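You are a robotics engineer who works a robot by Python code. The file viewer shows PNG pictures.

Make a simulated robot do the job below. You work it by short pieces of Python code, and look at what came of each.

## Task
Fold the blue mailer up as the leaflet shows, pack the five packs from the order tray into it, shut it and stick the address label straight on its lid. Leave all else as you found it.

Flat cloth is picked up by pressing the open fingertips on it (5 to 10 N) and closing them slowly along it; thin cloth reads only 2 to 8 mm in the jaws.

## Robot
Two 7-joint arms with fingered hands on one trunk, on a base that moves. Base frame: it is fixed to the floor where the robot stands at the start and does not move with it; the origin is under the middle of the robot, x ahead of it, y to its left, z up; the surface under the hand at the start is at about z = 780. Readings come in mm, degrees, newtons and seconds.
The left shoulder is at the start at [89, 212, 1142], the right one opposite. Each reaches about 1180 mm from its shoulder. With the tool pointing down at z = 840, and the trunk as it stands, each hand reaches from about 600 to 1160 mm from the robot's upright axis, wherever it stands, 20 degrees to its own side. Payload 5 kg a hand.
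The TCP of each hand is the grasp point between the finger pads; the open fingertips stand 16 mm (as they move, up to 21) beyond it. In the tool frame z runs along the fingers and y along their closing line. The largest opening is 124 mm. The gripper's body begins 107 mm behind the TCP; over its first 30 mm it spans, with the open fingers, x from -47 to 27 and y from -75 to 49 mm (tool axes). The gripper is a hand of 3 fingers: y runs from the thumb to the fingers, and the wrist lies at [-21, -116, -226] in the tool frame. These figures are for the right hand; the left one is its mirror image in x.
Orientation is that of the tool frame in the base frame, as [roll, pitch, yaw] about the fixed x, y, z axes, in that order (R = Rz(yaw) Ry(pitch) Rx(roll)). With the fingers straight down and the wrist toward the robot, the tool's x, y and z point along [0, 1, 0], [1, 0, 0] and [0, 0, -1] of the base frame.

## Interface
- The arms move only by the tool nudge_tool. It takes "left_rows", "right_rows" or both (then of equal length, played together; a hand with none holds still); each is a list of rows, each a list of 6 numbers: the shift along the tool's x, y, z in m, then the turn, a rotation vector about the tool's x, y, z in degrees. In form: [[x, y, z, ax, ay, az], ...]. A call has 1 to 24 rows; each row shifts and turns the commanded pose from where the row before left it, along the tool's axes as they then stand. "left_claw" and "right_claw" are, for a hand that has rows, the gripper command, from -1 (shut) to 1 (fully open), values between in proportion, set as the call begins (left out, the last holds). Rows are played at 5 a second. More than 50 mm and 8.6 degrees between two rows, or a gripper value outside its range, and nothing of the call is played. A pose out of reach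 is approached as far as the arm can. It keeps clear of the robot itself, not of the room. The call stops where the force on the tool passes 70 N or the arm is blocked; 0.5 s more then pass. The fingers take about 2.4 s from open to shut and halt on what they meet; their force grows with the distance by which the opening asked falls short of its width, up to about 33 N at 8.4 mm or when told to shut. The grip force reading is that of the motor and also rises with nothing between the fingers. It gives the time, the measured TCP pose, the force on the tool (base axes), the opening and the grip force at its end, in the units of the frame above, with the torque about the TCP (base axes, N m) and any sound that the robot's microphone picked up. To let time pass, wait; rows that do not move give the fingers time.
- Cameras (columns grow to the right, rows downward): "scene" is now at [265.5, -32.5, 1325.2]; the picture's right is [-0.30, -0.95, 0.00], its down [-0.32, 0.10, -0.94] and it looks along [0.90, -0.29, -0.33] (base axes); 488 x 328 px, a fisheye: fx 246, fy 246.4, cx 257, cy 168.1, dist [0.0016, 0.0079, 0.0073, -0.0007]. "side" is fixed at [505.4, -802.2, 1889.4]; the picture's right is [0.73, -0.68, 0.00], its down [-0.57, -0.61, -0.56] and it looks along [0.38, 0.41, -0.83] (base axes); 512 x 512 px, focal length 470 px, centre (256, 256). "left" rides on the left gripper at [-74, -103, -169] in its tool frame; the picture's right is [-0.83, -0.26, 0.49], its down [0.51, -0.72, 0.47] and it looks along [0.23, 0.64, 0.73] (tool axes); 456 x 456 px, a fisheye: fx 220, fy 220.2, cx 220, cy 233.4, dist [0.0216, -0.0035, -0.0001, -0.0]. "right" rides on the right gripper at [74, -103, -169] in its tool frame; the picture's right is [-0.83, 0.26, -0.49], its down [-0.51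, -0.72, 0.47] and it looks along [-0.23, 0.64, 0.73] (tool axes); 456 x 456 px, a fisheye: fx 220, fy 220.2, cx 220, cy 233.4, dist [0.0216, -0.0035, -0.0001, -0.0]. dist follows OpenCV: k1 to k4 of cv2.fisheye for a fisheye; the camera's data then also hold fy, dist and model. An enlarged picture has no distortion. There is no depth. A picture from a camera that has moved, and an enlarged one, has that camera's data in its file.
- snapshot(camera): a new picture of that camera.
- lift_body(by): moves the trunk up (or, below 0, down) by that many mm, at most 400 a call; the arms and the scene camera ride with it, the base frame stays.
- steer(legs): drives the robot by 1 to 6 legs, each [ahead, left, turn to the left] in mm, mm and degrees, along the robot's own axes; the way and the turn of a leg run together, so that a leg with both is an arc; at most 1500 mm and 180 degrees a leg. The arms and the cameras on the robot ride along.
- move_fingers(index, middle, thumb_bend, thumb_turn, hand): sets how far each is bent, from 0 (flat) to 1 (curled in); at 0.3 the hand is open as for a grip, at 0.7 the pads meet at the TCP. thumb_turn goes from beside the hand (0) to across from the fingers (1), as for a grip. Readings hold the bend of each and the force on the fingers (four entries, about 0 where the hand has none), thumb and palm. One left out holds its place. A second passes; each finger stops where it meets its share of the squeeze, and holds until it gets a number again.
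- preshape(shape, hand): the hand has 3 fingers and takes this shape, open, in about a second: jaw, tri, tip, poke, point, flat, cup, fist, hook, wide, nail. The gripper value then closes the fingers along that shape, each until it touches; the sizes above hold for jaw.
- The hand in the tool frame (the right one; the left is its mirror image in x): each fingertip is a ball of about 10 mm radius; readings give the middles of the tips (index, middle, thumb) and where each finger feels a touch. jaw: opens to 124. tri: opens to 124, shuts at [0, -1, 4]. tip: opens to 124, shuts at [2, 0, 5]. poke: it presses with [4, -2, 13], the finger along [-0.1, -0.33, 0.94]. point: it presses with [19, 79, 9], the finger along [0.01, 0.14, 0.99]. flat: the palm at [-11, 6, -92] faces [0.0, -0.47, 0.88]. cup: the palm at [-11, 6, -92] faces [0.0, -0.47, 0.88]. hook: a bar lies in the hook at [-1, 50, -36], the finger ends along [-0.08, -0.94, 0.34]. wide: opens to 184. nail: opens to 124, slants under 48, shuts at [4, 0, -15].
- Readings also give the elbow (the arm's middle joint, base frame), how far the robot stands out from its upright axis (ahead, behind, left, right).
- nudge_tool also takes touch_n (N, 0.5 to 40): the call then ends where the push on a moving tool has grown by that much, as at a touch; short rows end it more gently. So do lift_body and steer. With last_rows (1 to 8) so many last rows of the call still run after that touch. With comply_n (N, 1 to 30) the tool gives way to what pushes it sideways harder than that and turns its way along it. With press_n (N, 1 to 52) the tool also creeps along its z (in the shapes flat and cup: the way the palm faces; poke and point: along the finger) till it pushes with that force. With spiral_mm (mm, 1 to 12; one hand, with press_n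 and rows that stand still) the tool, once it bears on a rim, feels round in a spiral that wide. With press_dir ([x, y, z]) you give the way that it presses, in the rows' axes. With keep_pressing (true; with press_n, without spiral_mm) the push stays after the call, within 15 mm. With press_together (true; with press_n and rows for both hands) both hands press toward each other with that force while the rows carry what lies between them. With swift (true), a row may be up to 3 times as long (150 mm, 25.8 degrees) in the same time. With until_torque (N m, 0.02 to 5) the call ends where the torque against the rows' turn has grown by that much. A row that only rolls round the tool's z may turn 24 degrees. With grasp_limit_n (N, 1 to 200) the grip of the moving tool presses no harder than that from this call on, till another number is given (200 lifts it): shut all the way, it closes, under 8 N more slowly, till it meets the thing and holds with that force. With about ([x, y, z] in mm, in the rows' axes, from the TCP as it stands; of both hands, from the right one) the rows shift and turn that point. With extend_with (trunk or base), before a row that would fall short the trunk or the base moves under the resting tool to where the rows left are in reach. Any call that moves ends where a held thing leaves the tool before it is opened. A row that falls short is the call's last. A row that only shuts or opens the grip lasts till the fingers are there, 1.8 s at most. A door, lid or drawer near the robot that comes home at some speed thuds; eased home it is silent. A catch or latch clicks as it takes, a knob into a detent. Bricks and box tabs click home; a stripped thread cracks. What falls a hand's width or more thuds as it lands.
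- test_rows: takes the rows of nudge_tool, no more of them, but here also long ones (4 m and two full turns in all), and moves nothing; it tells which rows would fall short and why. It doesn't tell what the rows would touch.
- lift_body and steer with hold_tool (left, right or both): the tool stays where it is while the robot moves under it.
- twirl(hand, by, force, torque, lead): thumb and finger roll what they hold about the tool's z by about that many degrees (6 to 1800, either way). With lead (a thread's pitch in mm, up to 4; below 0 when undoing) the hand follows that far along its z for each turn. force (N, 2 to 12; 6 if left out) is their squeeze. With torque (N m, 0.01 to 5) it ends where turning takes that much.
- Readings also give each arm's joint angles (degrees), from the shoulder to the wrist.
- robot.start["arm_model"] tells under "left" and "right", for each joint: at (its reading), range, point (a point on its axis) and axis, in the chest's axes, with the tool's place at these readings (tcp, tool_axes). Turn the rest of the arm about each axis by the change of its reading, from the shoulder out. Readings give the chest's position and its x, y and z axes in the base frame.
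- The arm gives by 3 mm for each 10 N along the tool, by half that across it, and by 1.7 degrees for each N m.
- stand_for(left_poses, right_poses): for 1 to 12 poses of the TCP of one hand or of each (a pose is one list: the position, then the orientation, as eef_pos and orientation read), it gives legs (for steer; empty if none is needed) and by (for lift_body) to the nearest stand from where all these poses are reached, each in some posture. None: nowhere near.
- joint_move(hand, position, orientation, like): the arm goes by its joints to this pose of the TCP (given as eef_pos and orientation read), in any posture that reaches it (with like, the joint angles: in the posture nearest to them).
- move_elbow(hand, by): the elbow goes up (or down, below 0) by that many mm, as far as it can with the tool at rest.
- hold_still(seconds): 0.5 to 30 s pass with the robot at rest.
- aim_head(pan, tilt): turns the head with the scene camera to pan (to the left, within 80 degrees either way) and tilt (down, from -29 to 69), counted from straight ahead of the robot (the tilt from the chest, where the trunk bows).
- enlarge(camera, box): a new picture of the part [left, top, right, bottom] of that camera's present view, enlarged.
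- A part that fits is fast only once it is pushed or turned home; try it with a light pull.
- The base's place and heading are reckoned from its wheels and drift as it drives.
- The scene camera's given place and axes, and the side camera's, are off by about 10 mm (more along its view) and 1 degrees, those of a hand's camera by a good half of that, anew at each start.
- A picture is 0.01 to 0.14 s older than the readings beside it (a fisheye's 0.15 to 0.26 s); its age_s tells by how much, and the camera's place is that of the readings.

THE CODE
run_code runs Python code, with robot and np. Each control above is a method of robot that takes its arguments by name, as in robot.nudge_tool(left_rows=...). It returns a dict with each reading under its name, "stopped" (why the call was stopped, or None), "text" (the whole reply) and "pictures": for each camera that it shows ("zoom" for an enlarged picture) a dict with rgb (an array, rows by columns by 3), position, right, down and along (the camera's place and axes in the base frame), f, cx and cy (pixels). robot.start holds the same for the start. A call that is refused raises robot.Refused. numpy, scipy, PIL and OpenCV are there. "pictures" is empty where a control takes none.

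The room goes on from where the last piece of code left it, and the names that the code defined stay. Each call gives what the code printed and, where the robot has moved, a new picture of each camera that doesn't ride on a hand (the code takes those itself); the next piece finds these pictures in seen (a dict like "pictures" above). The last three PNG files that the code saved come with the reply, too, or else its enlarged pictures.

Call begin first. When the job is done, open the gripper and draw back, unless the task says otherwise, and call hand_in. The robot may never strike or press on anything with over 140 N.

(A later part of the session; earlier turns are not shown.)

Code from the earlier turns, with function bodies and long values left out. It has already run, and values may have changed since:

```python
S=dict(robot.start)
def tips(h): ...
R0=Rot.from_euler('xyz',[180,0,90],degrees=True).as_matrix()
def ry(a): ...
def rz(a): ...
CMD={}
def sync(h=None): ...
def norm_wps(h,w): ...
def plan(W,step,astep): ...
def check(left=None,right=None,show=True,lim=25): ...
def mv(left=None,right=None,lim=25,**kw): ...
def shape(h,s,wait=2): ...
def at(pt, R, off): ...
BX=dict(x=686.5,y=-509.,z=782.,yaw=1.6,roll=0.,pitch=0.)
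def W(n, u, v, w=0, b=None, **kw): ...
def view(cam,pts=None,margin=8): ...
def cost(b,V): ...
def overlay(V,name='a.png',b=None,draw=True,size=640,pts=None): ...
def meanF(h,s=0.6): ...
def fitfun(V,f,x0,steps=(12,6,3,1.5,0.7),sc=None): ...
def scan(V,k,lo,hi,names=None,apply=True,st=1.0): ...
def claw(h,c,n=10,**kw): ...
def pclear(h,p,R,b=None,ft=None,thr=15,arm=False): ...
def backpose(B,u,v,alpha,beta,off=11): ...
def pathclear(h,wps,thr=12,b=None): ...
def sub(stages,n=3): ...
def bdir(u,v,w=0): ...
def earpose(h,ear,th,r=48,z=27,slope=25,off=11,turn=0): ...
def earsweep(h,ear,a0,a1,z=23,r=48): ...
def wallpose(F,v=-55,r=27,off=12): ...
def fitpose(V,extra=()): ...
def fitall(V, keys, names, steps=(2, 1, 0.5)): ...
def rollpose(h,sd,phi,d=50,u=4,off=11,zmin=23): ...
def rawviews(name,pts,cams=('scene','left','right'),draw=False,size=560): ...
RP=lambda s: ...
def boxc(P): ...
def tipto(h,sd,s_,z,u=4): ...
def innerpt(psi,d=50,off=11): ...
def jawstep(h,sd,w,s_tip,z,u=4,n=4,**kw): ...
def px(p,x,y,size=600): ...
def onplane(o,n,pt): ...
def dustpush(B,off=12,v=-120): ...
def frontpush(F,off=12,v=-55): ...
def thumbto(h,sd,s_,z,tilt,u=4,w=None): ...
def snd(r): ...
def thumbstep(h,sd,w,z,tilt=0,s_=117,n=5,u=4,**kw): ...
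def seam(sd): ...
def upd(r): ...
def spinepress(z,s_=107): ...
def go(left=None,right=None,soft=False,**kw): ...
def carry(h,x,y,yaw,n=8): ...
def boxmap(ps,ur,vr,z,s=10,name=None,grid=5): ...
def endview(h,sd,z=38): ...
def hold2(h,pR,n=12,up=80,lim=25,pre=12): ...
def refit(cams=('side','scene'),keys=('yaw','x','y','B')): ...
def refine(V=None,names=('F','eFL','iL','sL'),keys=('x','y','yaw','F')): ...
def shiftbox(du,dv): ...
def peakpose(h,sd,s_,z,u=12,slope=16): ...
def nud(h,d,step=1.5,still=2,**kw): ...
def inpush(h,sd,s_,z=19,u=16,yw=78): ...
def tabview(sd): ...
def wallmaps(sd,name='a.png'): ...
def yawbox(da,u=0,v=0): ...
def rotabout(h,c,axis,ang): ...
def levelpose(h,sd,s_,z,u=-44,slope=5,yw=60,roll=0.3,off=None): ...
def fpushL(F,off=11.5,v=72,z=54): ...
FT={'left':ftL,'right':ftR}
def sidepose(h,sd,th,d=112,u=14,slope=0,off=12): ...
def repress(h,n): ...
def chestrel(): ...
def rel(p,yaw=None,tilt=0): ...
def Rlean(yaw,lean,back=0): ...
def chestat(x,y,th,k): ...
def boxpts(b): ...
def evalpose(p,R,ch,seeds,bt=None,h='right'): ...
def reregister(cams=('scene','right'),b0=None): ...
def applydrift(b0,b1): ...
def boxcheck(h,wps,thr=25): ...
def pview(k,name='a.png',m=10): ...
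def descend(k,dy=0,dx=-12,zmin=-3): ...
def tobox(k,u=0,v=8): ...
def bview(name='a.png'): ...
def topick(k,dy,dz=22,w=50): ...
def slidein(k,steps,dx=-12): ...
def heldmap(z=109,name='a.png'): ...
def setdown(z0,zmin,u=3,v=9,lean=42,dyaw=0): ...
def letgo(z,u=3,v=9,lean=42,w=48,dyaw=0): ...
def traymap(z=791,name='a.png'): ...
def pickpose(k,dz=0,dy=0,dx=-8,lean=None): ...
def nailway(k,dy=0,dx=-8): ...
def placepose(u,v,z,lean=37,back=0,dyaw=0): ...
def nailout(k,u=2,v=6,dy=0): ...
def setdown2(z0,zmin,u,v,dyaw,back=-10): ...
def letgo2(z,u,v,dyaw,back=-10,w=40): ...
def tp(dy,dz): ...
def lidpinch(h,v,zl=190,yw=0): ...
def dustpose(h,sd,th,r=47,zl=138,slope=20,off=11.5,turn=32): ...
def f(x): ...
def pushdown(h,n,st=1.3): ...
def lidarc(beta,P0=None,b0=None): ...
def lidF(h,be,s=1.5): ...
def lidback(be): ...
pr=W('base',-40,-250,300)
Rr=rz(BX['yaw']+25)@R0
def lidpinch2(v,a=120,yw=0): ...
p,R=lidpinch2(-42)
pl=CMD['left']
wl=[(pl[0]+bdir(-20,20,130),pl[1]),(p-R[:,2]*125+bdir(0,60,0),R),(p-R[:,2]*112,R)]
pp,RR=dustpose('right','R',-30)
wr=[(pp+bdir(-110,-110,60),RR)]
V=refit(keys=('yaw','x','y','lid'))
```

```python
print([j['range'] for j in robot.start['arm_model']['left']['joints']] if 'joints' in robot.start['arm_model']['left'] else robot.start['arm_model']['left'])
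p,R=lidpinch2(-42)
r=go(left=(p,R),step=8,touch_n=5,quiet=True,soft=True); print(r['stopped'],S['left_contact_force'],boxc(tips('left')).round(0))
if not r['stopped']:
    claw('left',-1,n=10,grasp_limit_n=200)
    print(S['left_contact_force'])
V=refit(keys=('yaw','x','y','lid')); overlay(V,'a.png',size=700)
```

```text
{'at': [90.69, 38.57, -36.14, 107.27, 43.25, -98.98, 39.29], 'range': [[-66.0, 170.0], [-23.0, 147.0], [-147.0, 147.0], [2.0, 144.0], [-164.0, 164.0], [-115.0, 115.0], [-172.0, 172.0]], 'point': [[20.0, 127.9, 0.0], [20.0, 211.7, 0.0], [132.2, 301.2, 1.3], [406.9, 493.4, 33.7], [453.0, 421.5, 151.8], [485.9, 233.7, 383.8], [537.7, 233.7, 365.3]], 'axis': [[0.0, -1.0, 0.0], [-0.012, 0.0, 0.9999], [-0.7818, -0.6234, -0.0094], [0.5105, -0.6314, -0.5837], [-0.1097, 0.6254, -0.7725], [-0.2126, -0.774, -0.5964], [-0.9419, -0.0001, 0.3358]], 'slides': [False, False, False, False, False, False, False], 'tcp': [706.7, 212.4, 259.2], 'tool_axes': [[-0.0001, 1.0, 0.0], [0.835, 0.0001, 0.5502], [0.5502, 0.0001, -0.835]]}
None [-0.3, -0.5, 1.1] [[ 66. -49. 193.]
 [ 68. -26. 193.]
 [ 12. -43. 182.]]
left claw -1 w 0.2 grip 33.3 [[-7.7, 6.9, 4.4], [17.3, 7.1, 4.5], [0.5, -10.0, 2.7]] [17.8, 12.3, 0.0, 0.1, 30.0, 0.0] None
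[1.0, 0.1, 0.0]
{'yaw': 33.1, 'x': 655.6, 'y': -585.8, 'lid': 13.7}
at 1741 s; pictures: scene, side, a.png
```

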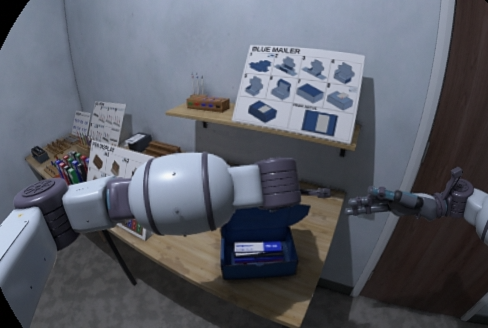

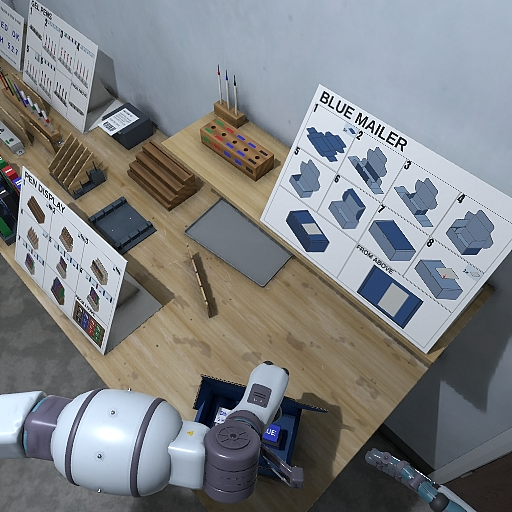

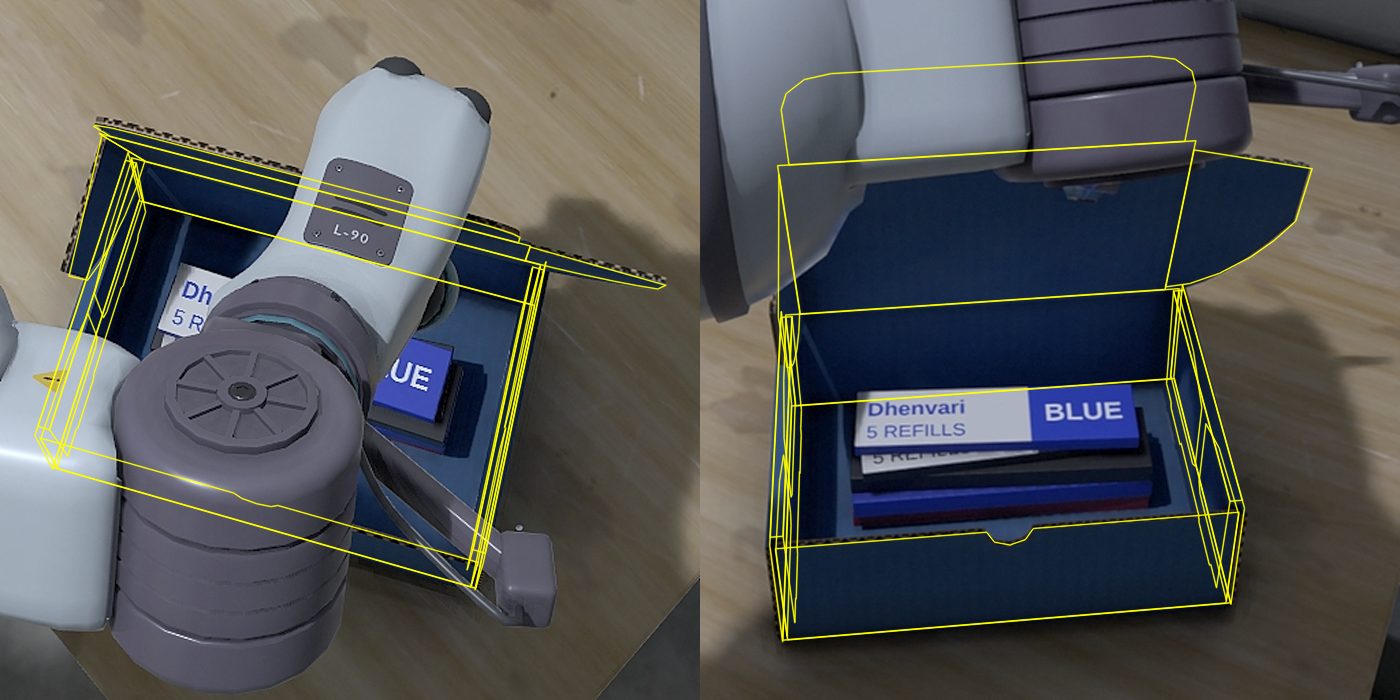

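```python
sync('left')
pushdown('left',3,st=1.0)
C0=W('B',139,0,0); P0=CMD['left']; beta0=BX['B']+BX['lid']-90
go(left=lidarc(8,P0,beta0),step=4,astep=3,still=2,quiet=True); print(np.array(S['left_mean force'])@rz(BX['yaw']))
pushdown('left',6,st=0.8)
BX['lid']=8
V=refit(keys=('yaw','x','y','lid','pitch')); overlay(V,'a.png',size=760)
```

```text
left push [-0.3 -0.3  3.7] [ 29.8 -41.6 186.6]
[-0.2 -0.8  2.9]
left push [-0.2 -0.5  6.7] [ 42.5 -42.6 188.8]
{'yaw': 34.2, 'x': 654.1, 'y': -588.0, 'lid': 8.0, 'pitch': 0.0}
at 1746 s; pictures: scene, side, a.png
```

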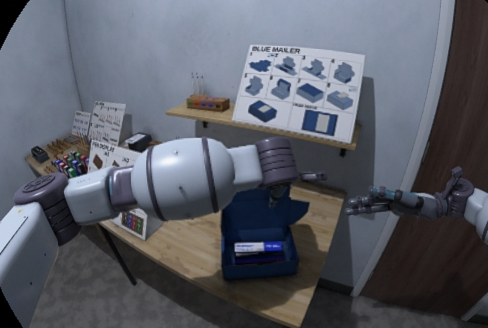

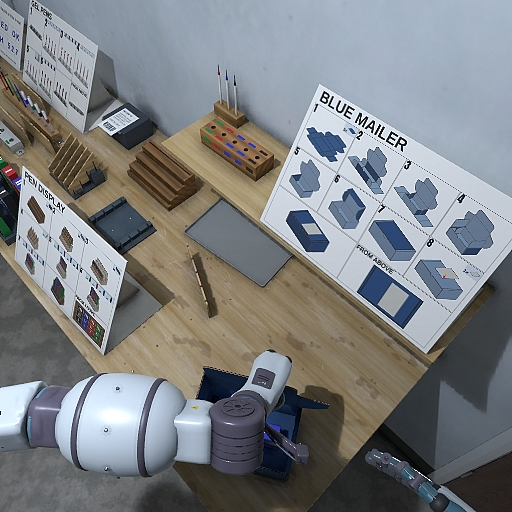

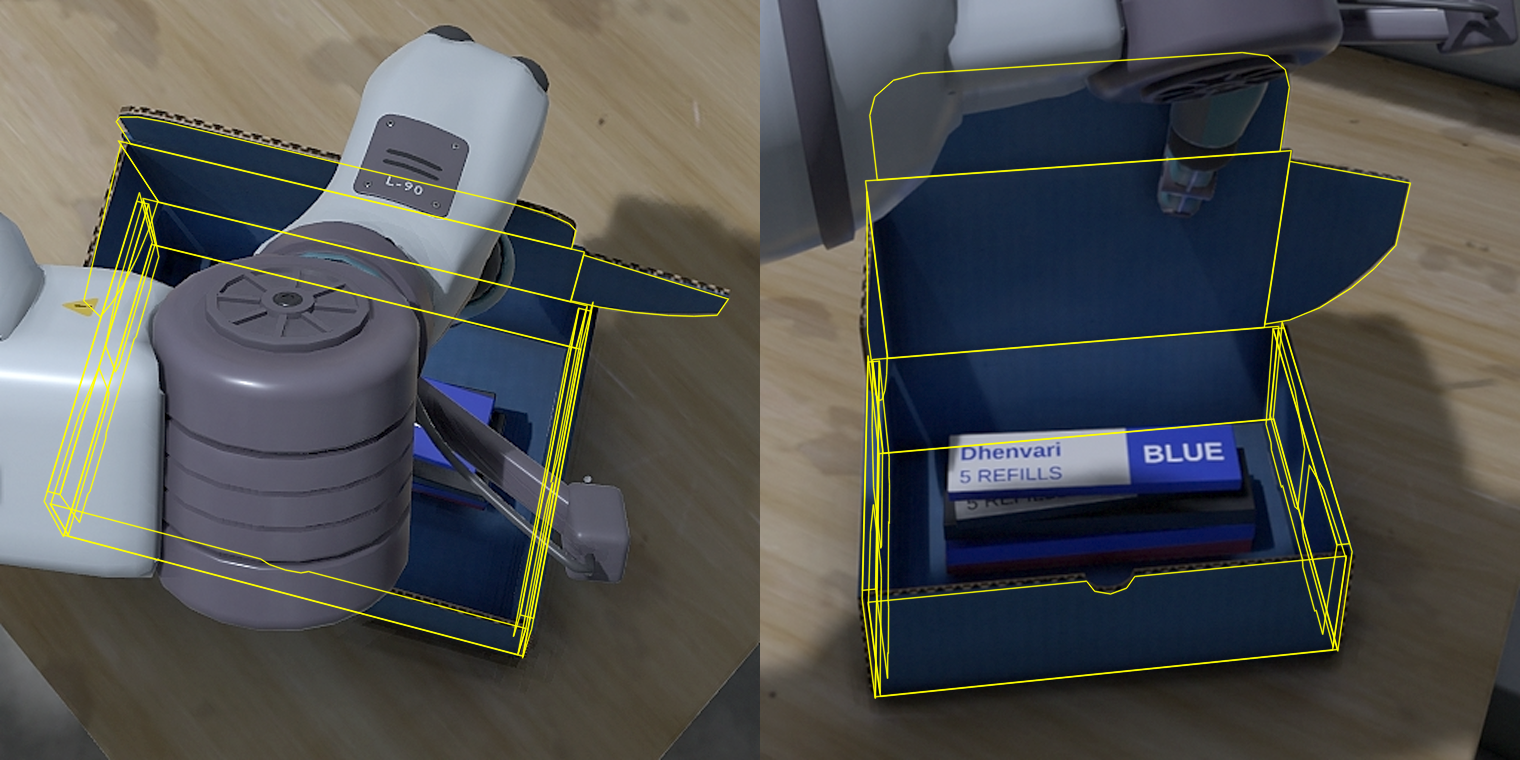

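```python
V=[view('side'),view('scene'),view('right')]
def fitrock(V,keys=('yaw','x','y','lid','pitch','roll')):
    # pitch about the back bottom edge, roll about the lower side edge
    b0=dict(BX)
    def mk(x):
        b=dict(b0); b.update({k:float(v) for k,v in zip(keys,x)})
        b['z']=782+abs(np.sin(np.radians(b['pitch'])))*69+abs(np.sin(np.radians(b['roll'])))*107
        return b
    x,b=fitfun(V,mk,[b0[k] for k in keys],steps=(6,3,1.5,0.7),sc=[0.3 if k in('yaw','B','pitch','roll') else 1 for k in keys])
    print({k:round(float(b[k]),1) for k in keys}); return b
b=fitrock(V[:2]); overlay(V,'a.png',b=b,size=590); overlay(V,'b.png',size=590,draw=False)
```

```text
{'yaw': 34.2, 'x': 654.8, 'y': -588.0, 'lid': 8.0, 'pitch': -0.2, 'roll': 0.0}
at 1746 s; pictures: a.png, b.png
```

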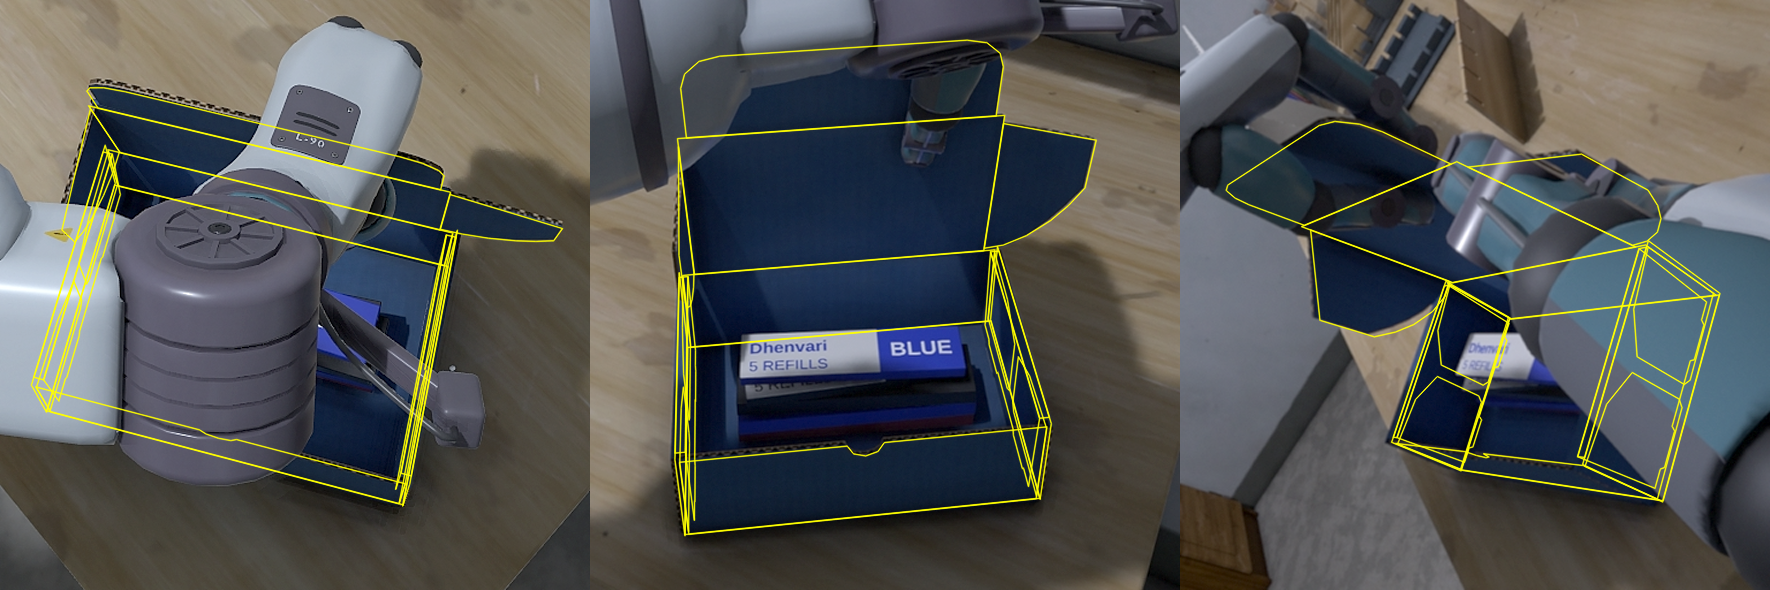

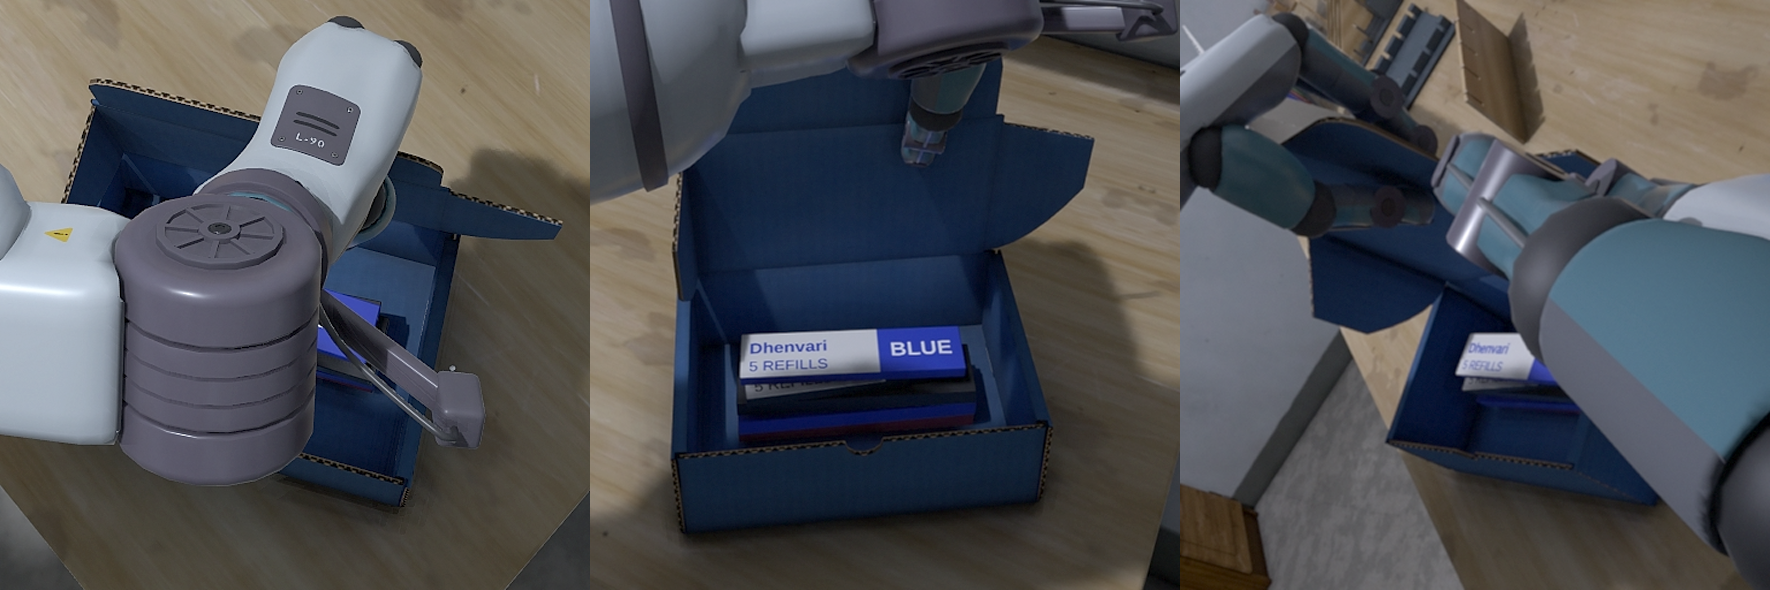

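```python
BX['pitch']=0
pushdown('left',8.5,st=0.8)
pp,RR=dustpose('right','R',-30)
wr=[(pp+bdir(0,-60,10),RR),(pp,RR)]
sw=[dustpose('right','R',th) for th in range(-25,96,5)]
print(check(right=wr+sw))
for a,b_ in plan({'right':norm_wps('right',wr)},15,5)['right']:
    c=pclear('right',a,b_,ft=FT['right'])
    if c: print(boxc(a+b_@FT['right'][1]).round(0),c)
mv(right=wr,step=15,quiet=True)
go(right=[dustpose('right','R',th) for th in range(-25,46,5)],step=5,still=2,quiet=True)
print(np.array(S['left_contact_force'])@rz(BX['yaw']),np.array(S['right_mean force'])@rz(BX['yaw']))
BX['dR']=48
V=refit(keys=('yaw','x','y','lid','dR')); overlay(V,'a.png',size=760)
```

```text
left push [-0.8 -1.2  8.7] [ 45.3 -41.1 189.5]
check: every row is in reach {('right', 'shelf'): (86, 'palm'), ('both', 'hands'): (54, 'thumb', 'index')} {'right': (array([ 80.,  63., -72.,  96., 149., -54.,   6.]), 0, array([  566., -1327.,  1119.]))}
True
[  90. -132.  142.] {'dR:middle': 13}
[-1.9  1.8  7.3] [ 2.5 -0.5  0.2]
{'yaw': 29.5, 'x': 657.2, 'y': -581.2, 'lid': 10.4, 'dR': 28.1}
at 1756 s; pictures: scene, side, a.png
```

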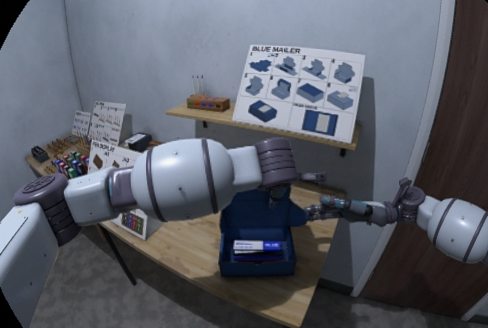

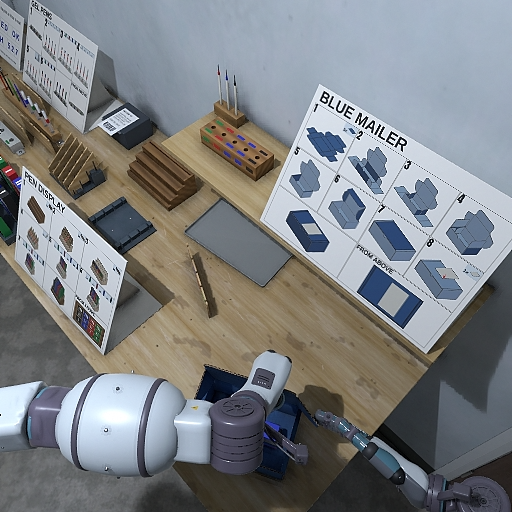

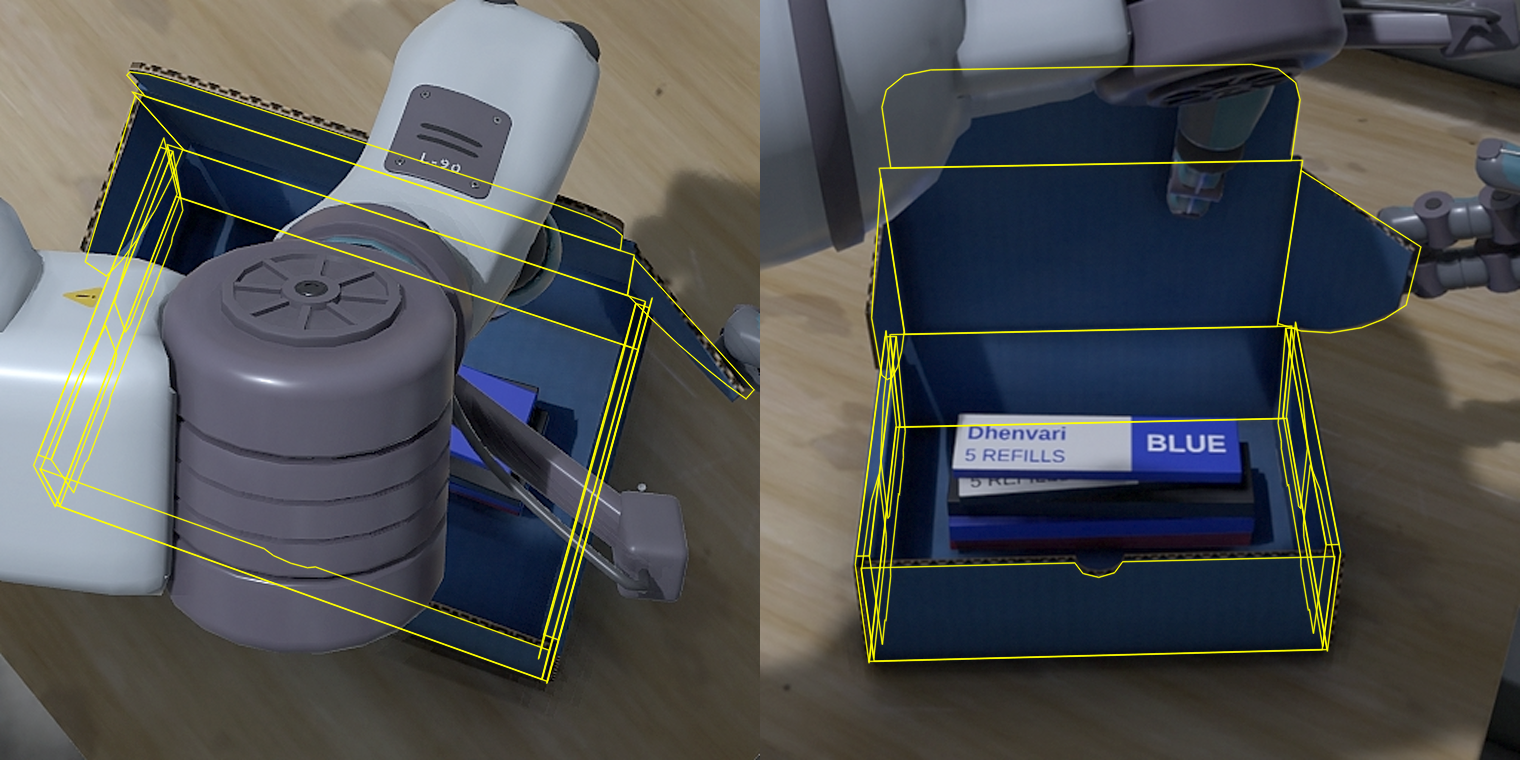

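```python
pts=[W('base',u,v,z) for u in(45,75) for v in(-125,-85) for z in(60,90)]
Z=rawviews('a.png',pts,cams=('scene','left','side'),size=590)
print(boxc(tips('right')).round(0),S['right_touch'] if 'right_touch' in S else None,S['right_finger forces'])
print(meanF('right',2)@rz(BX['yaw']),np.array(S['left_contact_force'])@rz(BX['yaw']))
```

```text
[[  40. -142.  164.]
 [  42. -141.  129.]
 [  22. -179.  216.]] [None, [-16.3, 129.0, -17.3], None] [0.1, 2.4, 0.0, 0.0, 0.1, 0.1]
[ 0.5 -2.2  0.6] [-2.5  2.1  7.2]
at 1758 s; pictures: scene, side, a.png
```

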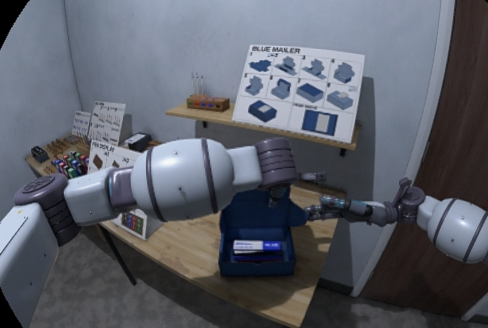

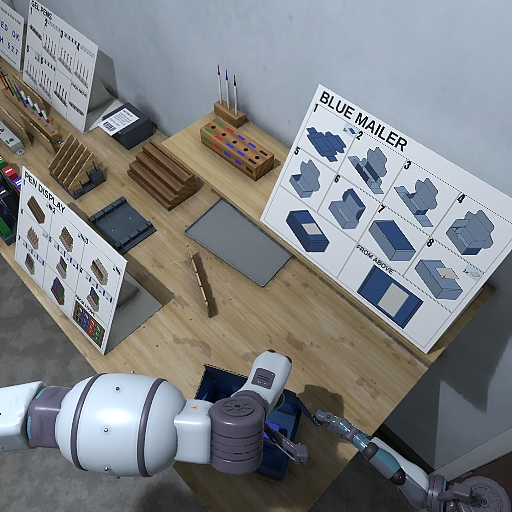

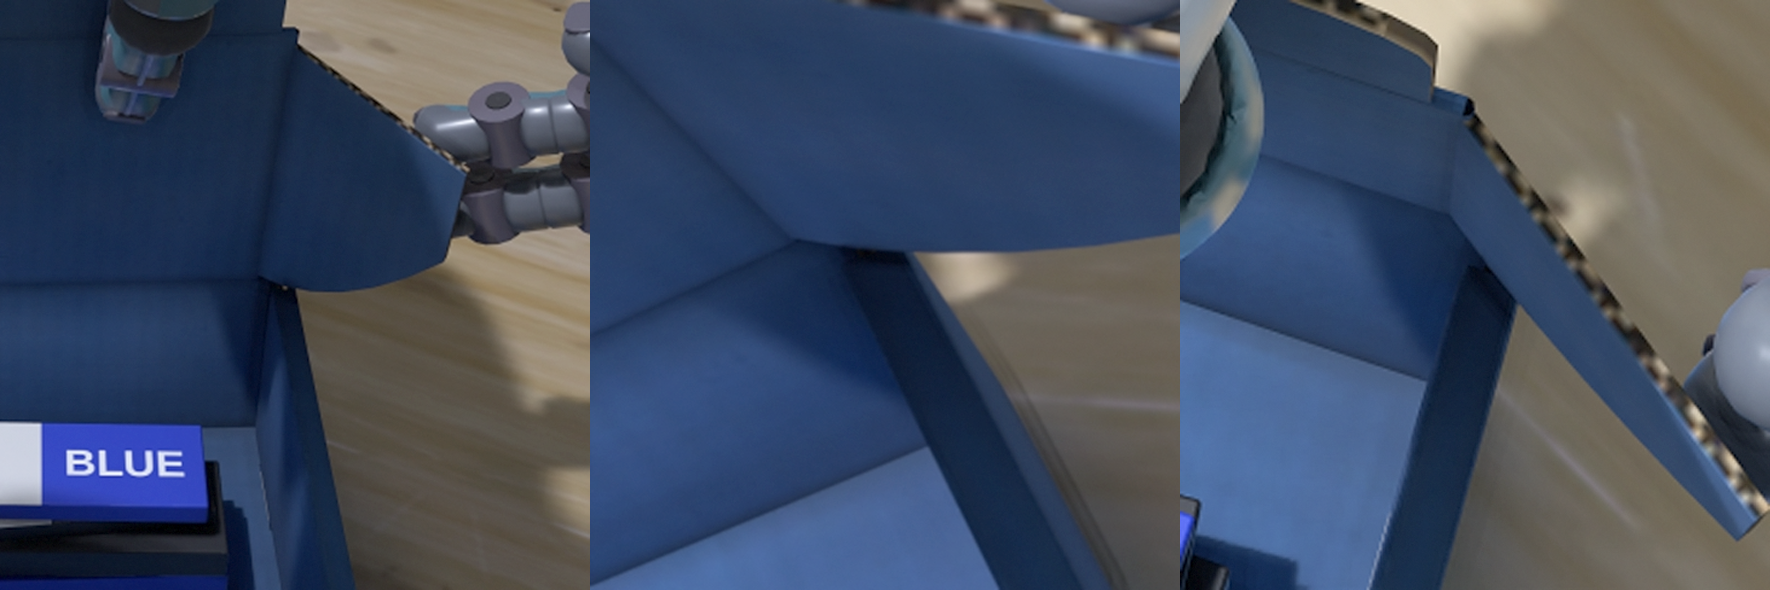

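```python
pushdown('left',9,st=0.8)
for th in (36,42,48,54):
    go(right=dustpose('right','R',th),step=4,still=3,quiet=True)
    print(th,(np.array(S['left_contact_force'])@rz(BX['yaw'])).round(1),(np.array(S['right_mean force'])@rz(BX['yaw'])).round(1),S['right_finger forces'][:2])
    if S['right_finger forces'][1]>4: break
BX['dR']=th-4
V=refit(keys=('yaw','x','y','lid','dR')); overlay(V,'a.png',size=760)
```

```text
left push [-1.4  3.6 11.3] [ 40.6 -42.2 186.2]
36 [-1.7  3.7 10.5] [ 1.2 -0.8  0.2] [0.0, 1.5]
42 [-2.2  2.6 10.5] [ 1.8 -0.8  0.7] [0.0, 1.8]
48 [-2.4  3.3 11.1] [ 2.  -0.5  0.5] [0.1, 2.2]
54 [-3.3  3.8 11. ] [ 2.9 -1.1  0.1] [0.1, 2.7]
{'yaw': 29.8, 'x': 657.4, 'y': -581.3, 'lid': 10.6, 'dR': 48.5}
at 1766 s; pictures: scene, side, a.png
```

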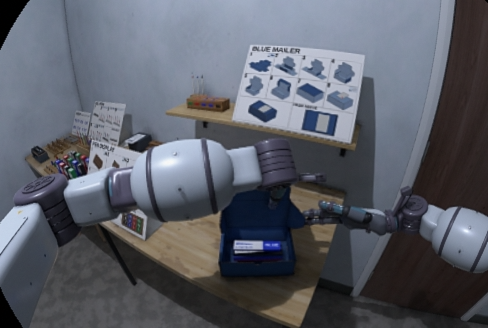

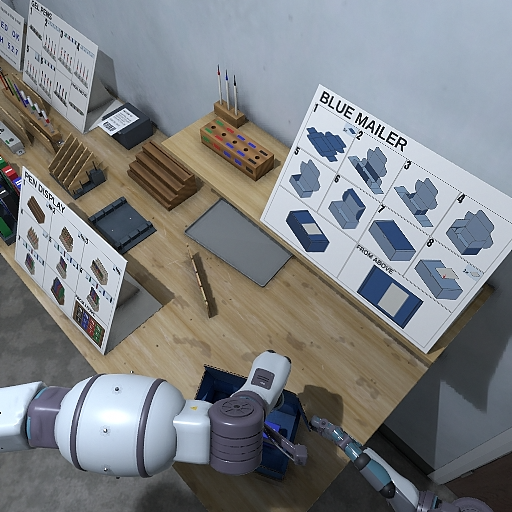

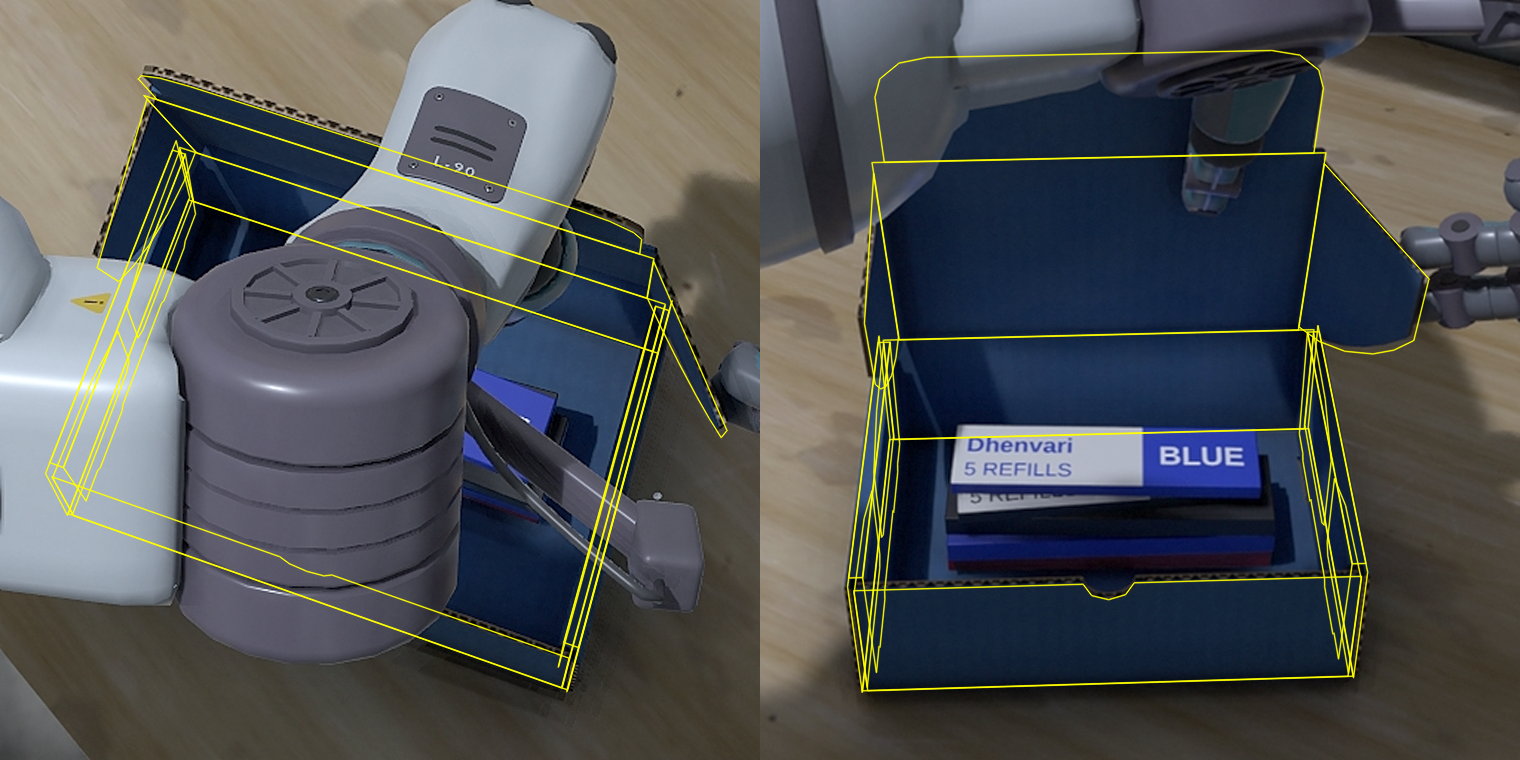

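```python
C0=W('B',139,0,0); P0=CMD['left']; Q0=CMD['right']; beta0=BX['B']+BX['lid']-90
for be in (7,3):
    go(left=lidarc(be,P0,beta0),right=lidarc(be,Q0,beta0),step=3,astep=2,still=3,quiet=True)
    print(be,(np.array(S['left_mean force'])@rz(BX['yaw'])).round(1),(np.array(S['right_mean force'])@rz(BX['yaw'])).round(1),S['right_finger forces'][:2])
BX['lid']=3
V=[view('side'),view('scene')]
b=fitrock(V,keys=('yaw','x','y','lid','pitch','dR')); overlay(V,'a.png',b=b,size=760)
```

```text
7 [-1.3  2.6 11. ] [ 0.9 -0.7 -0. ] [0.1, 1.5]
3 [-0.5  3.6 11.4] [ 1.1 -1.1 -0. ] [0.1, 1.2]
{'yaw': 30.0, 'x': 659.4, 'y': -582.4, 'lid': 2.9, 'pitch': -0.7, 'dR': 60.1}
at 1770 s; pictures: scene, side, a.png
```

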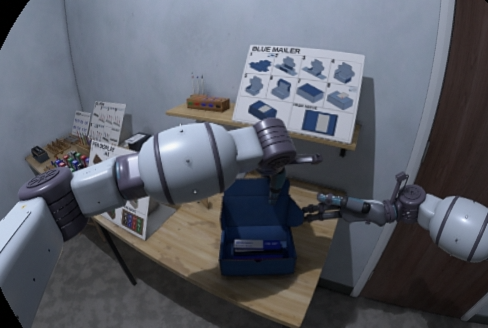

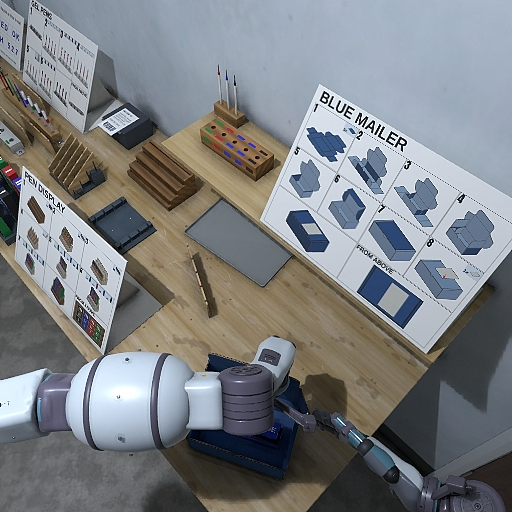

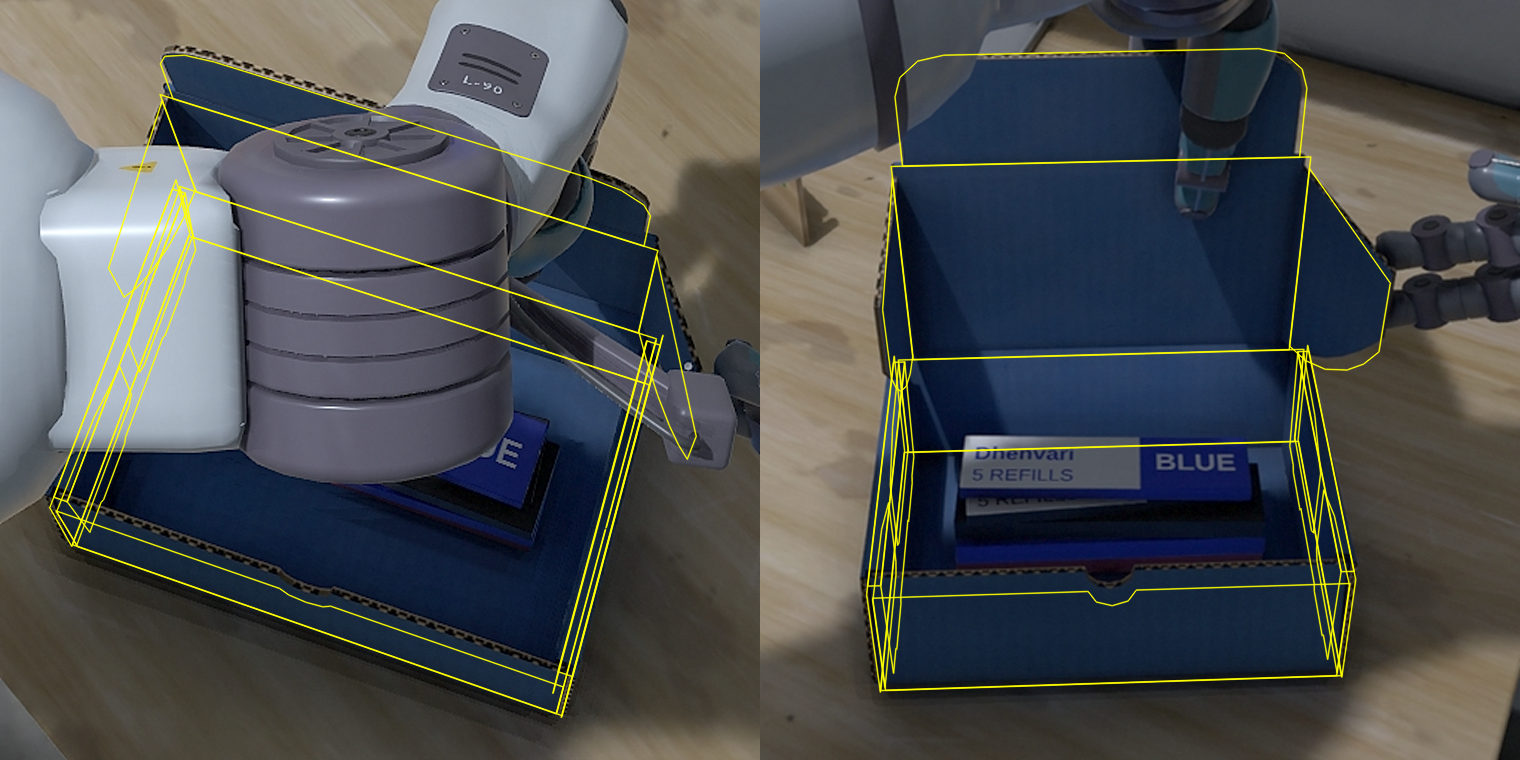

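```python
def setrock(b0,psi):
    b=dict(b0); piv=np.array([b0['x'],b0['y'],782.])+rz(b0['yaw'])@np.array([70,0,0.]); c=piv+rz(b0['yaw'])@ry(psi)@np.array([-70,0,0.])
    b.update(x=c[0],y=c[1],z=c[2],pitch=psi); return b
def fitrock(V,keys=('yaw','x','y','lid'),psis=(0,2,4,6)):
    best=None
    for ps in psis:
        b0=dict(BX,pitch=0,z=782.)
        if 'flat' in globals() and flat: b0.update(x=flat[0],y=flat[1])
        mk=lambda x:setrock(dict(b0,**{k:float(v) for k,v in zip(keys,x[1:])}),max(x[0],0))
        x0=[ps]+[b0[k]+(1.6*(ps-BX['pitch']) if k=='lid' else 0) for k in keys]
        x,b=fitfun(V,mk,x0,steps=(3,1.5,0.7),sc=[0.3]+[0.3 if k in('yaw','B') else 1 for k in keys]); c=cost(b,V)
        if best is None or c<best[0]: best=(c,b,x)
    print({k:round(float(best[1][k]),1) for k in ('pitch',)+tuple(keys)}); return best[1]
flat=None
BX['dR']=52
b=fitrock(V,keys=('yaw','x','y','lid','dR')); BX.update(b)
overlay(V,'b.png',size=700)
for th in (60,66,72,78):
    go(right=dustpose('right','R',th),step=4,still=3,quiet=True)
    print(th,(np.array(S['left_contact_force'])@rz(BX['yaw'])).round(1),(np.array(S['right_mean force'])@rz(BX['yaw'])).round(1),S['right_finger forces'][:2])
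    if S['right_finger forces'][1]>4: break
BX['dR']=th
V=[view('side'),view('scene')]
b=fitrock(V,keys=('yaw','x','y','lid','dR')); overlay(V,'a.png',b=b,size=760)
```

```text
{'pitch': 2.3, 'yaw': 30.0, 'x': 658.2, 'y': -582.6, 'lid': 6.6, 'dR': 54.8}
60 [-0.8  2.6  9.9] [ 0.8 -1.1  0.3] [0.0, 1.2]
66 [ 0.1  0.2 10.7] [ 1.  -1.2  0.3] [0.0, 1.6]
72 [-1.1  2.8 11.6] [ 1.  -1.2  0.1] [0.0, 1.4]
78 [-0.1  2.7 10.9] [ 1.2 -1.3  0.1] [0.1, 1.5]
{'pitch': 2.3, 'yaw': 31.6, 'x': 657.5, 'y': -585.9, 'lid': 6.2, 'dR': 80.3}
at 1775 s; pictures: scene, side, b.png, a.png
```

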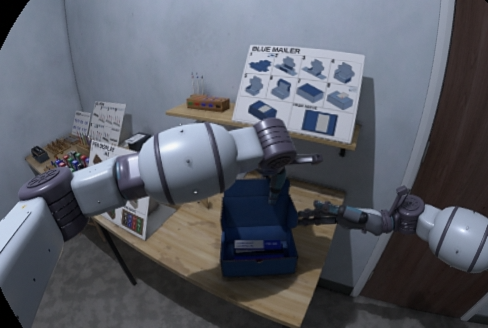

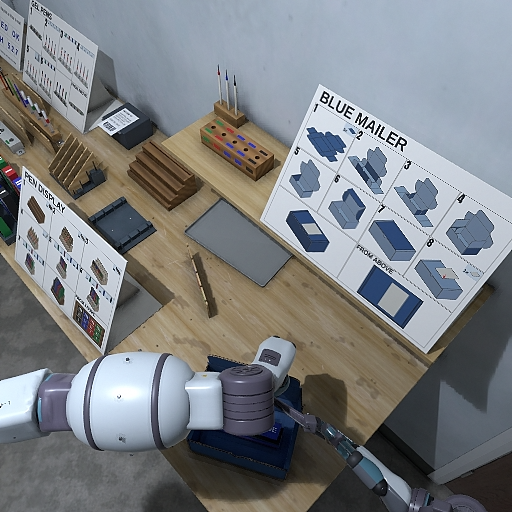

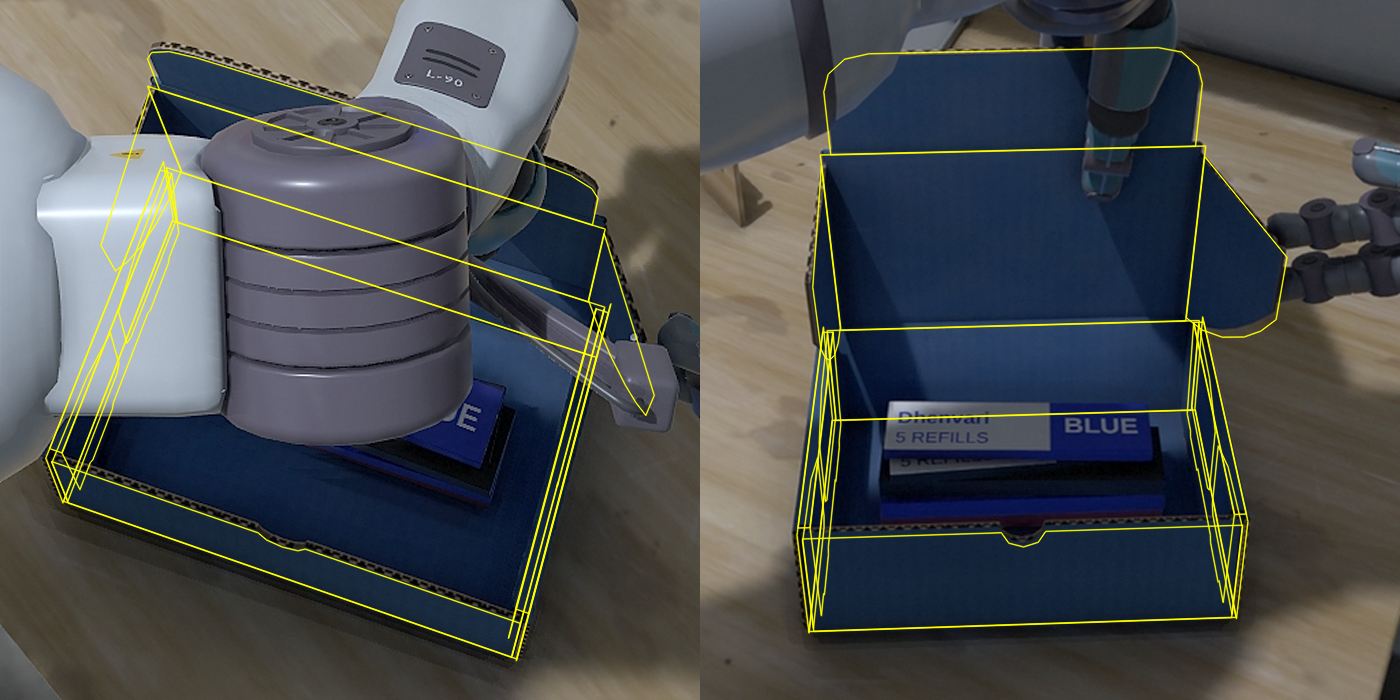

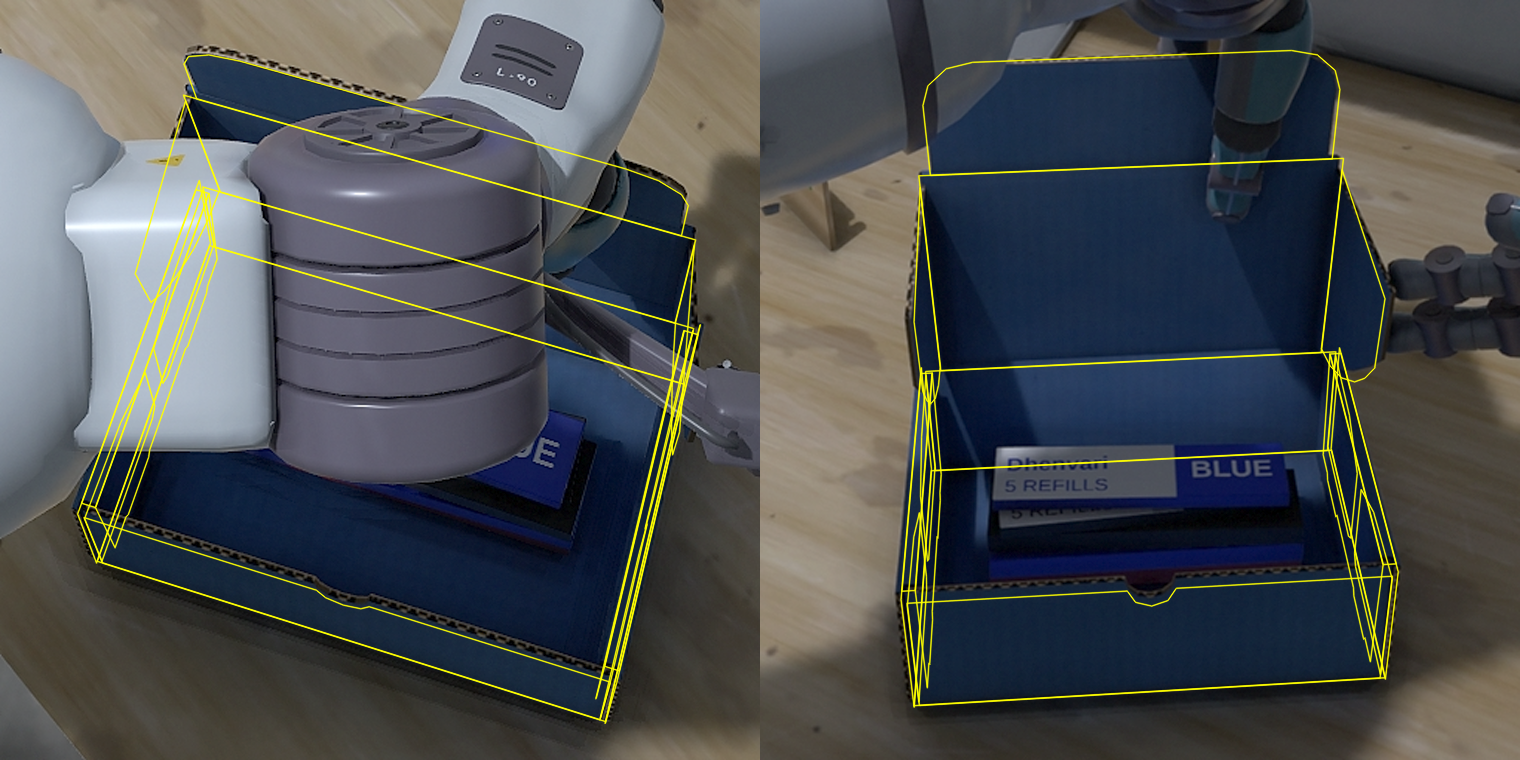

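```python
BX.update(b)
for th in (86,92,96):
    go(right=dustpose('right','R',th),step=4,still=3,quiet=True)
    print(th,(np.array(S['left_contact_force'])@rz(BX['yaw'])).round(1),(np.array(S['right_mean force'])@rz(BX['yaw'])).round(1),S['right_finger forces'][:2])
    if S['right_finger forces'][1]>4: break
BX['dR']=97
V1=[view('scene')]; scan(V1,'dR',85,115); overlay(V1,'b.png',size=600)
go(right=[dustpose('right','R',th) for th in (85,75,65,55,45)],step=8,still=2,quiet=True)
p,R=CMD['right']; go(right=(p+bdir(0,-25,5),R),step=10,quiet=True)
# unload and come forward
C0=W('B',139,0,0); P0=CMD['left']; beta0=BX['B']+BX['lid']-90
go(left=(P0[0]+bdir(-5,0,1.5),P0[1]),step=2,still=2,quiet=True)
for i in range(8):
    F=np.array(S['left_mean force'])@rz(BX['yaw'])
    if F[2]<2.5: break
    go(left=(CMD['left'][0]+[0,0,0.8],None),step=3,still=2,quiet=True)
print(F)
BX['dR']=65
V=[view('side'),view('scene')]
b=fitrock(V,keys=('yaw','x','y','lid','dR')); overlay(V,'a.png',b=b,size=760)
```

```text
86 [-1.5  2.3 11.1] [ 0.5 -1.2  0.3] [0.0, 1.3]
92 [ 0.8  1.7 10.9] [ 0.  -1.4  0.3] [0.0, 1.3]
96 [-0.2  2.3  9.9] [ 0.3 -1.4 -0.1] [0.0, 1.4]
dR 106.0 per view [106.] [1.2]
[0.1 0.2 2.3]
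{'pitch': 0.4, 'yaw': 31.9, 'x': 656.0, 'y': -586.3, 'lid': 4.5, 'dR': 63.3}
at 1786 s; pictures: scene, side, b.png, a.png
```

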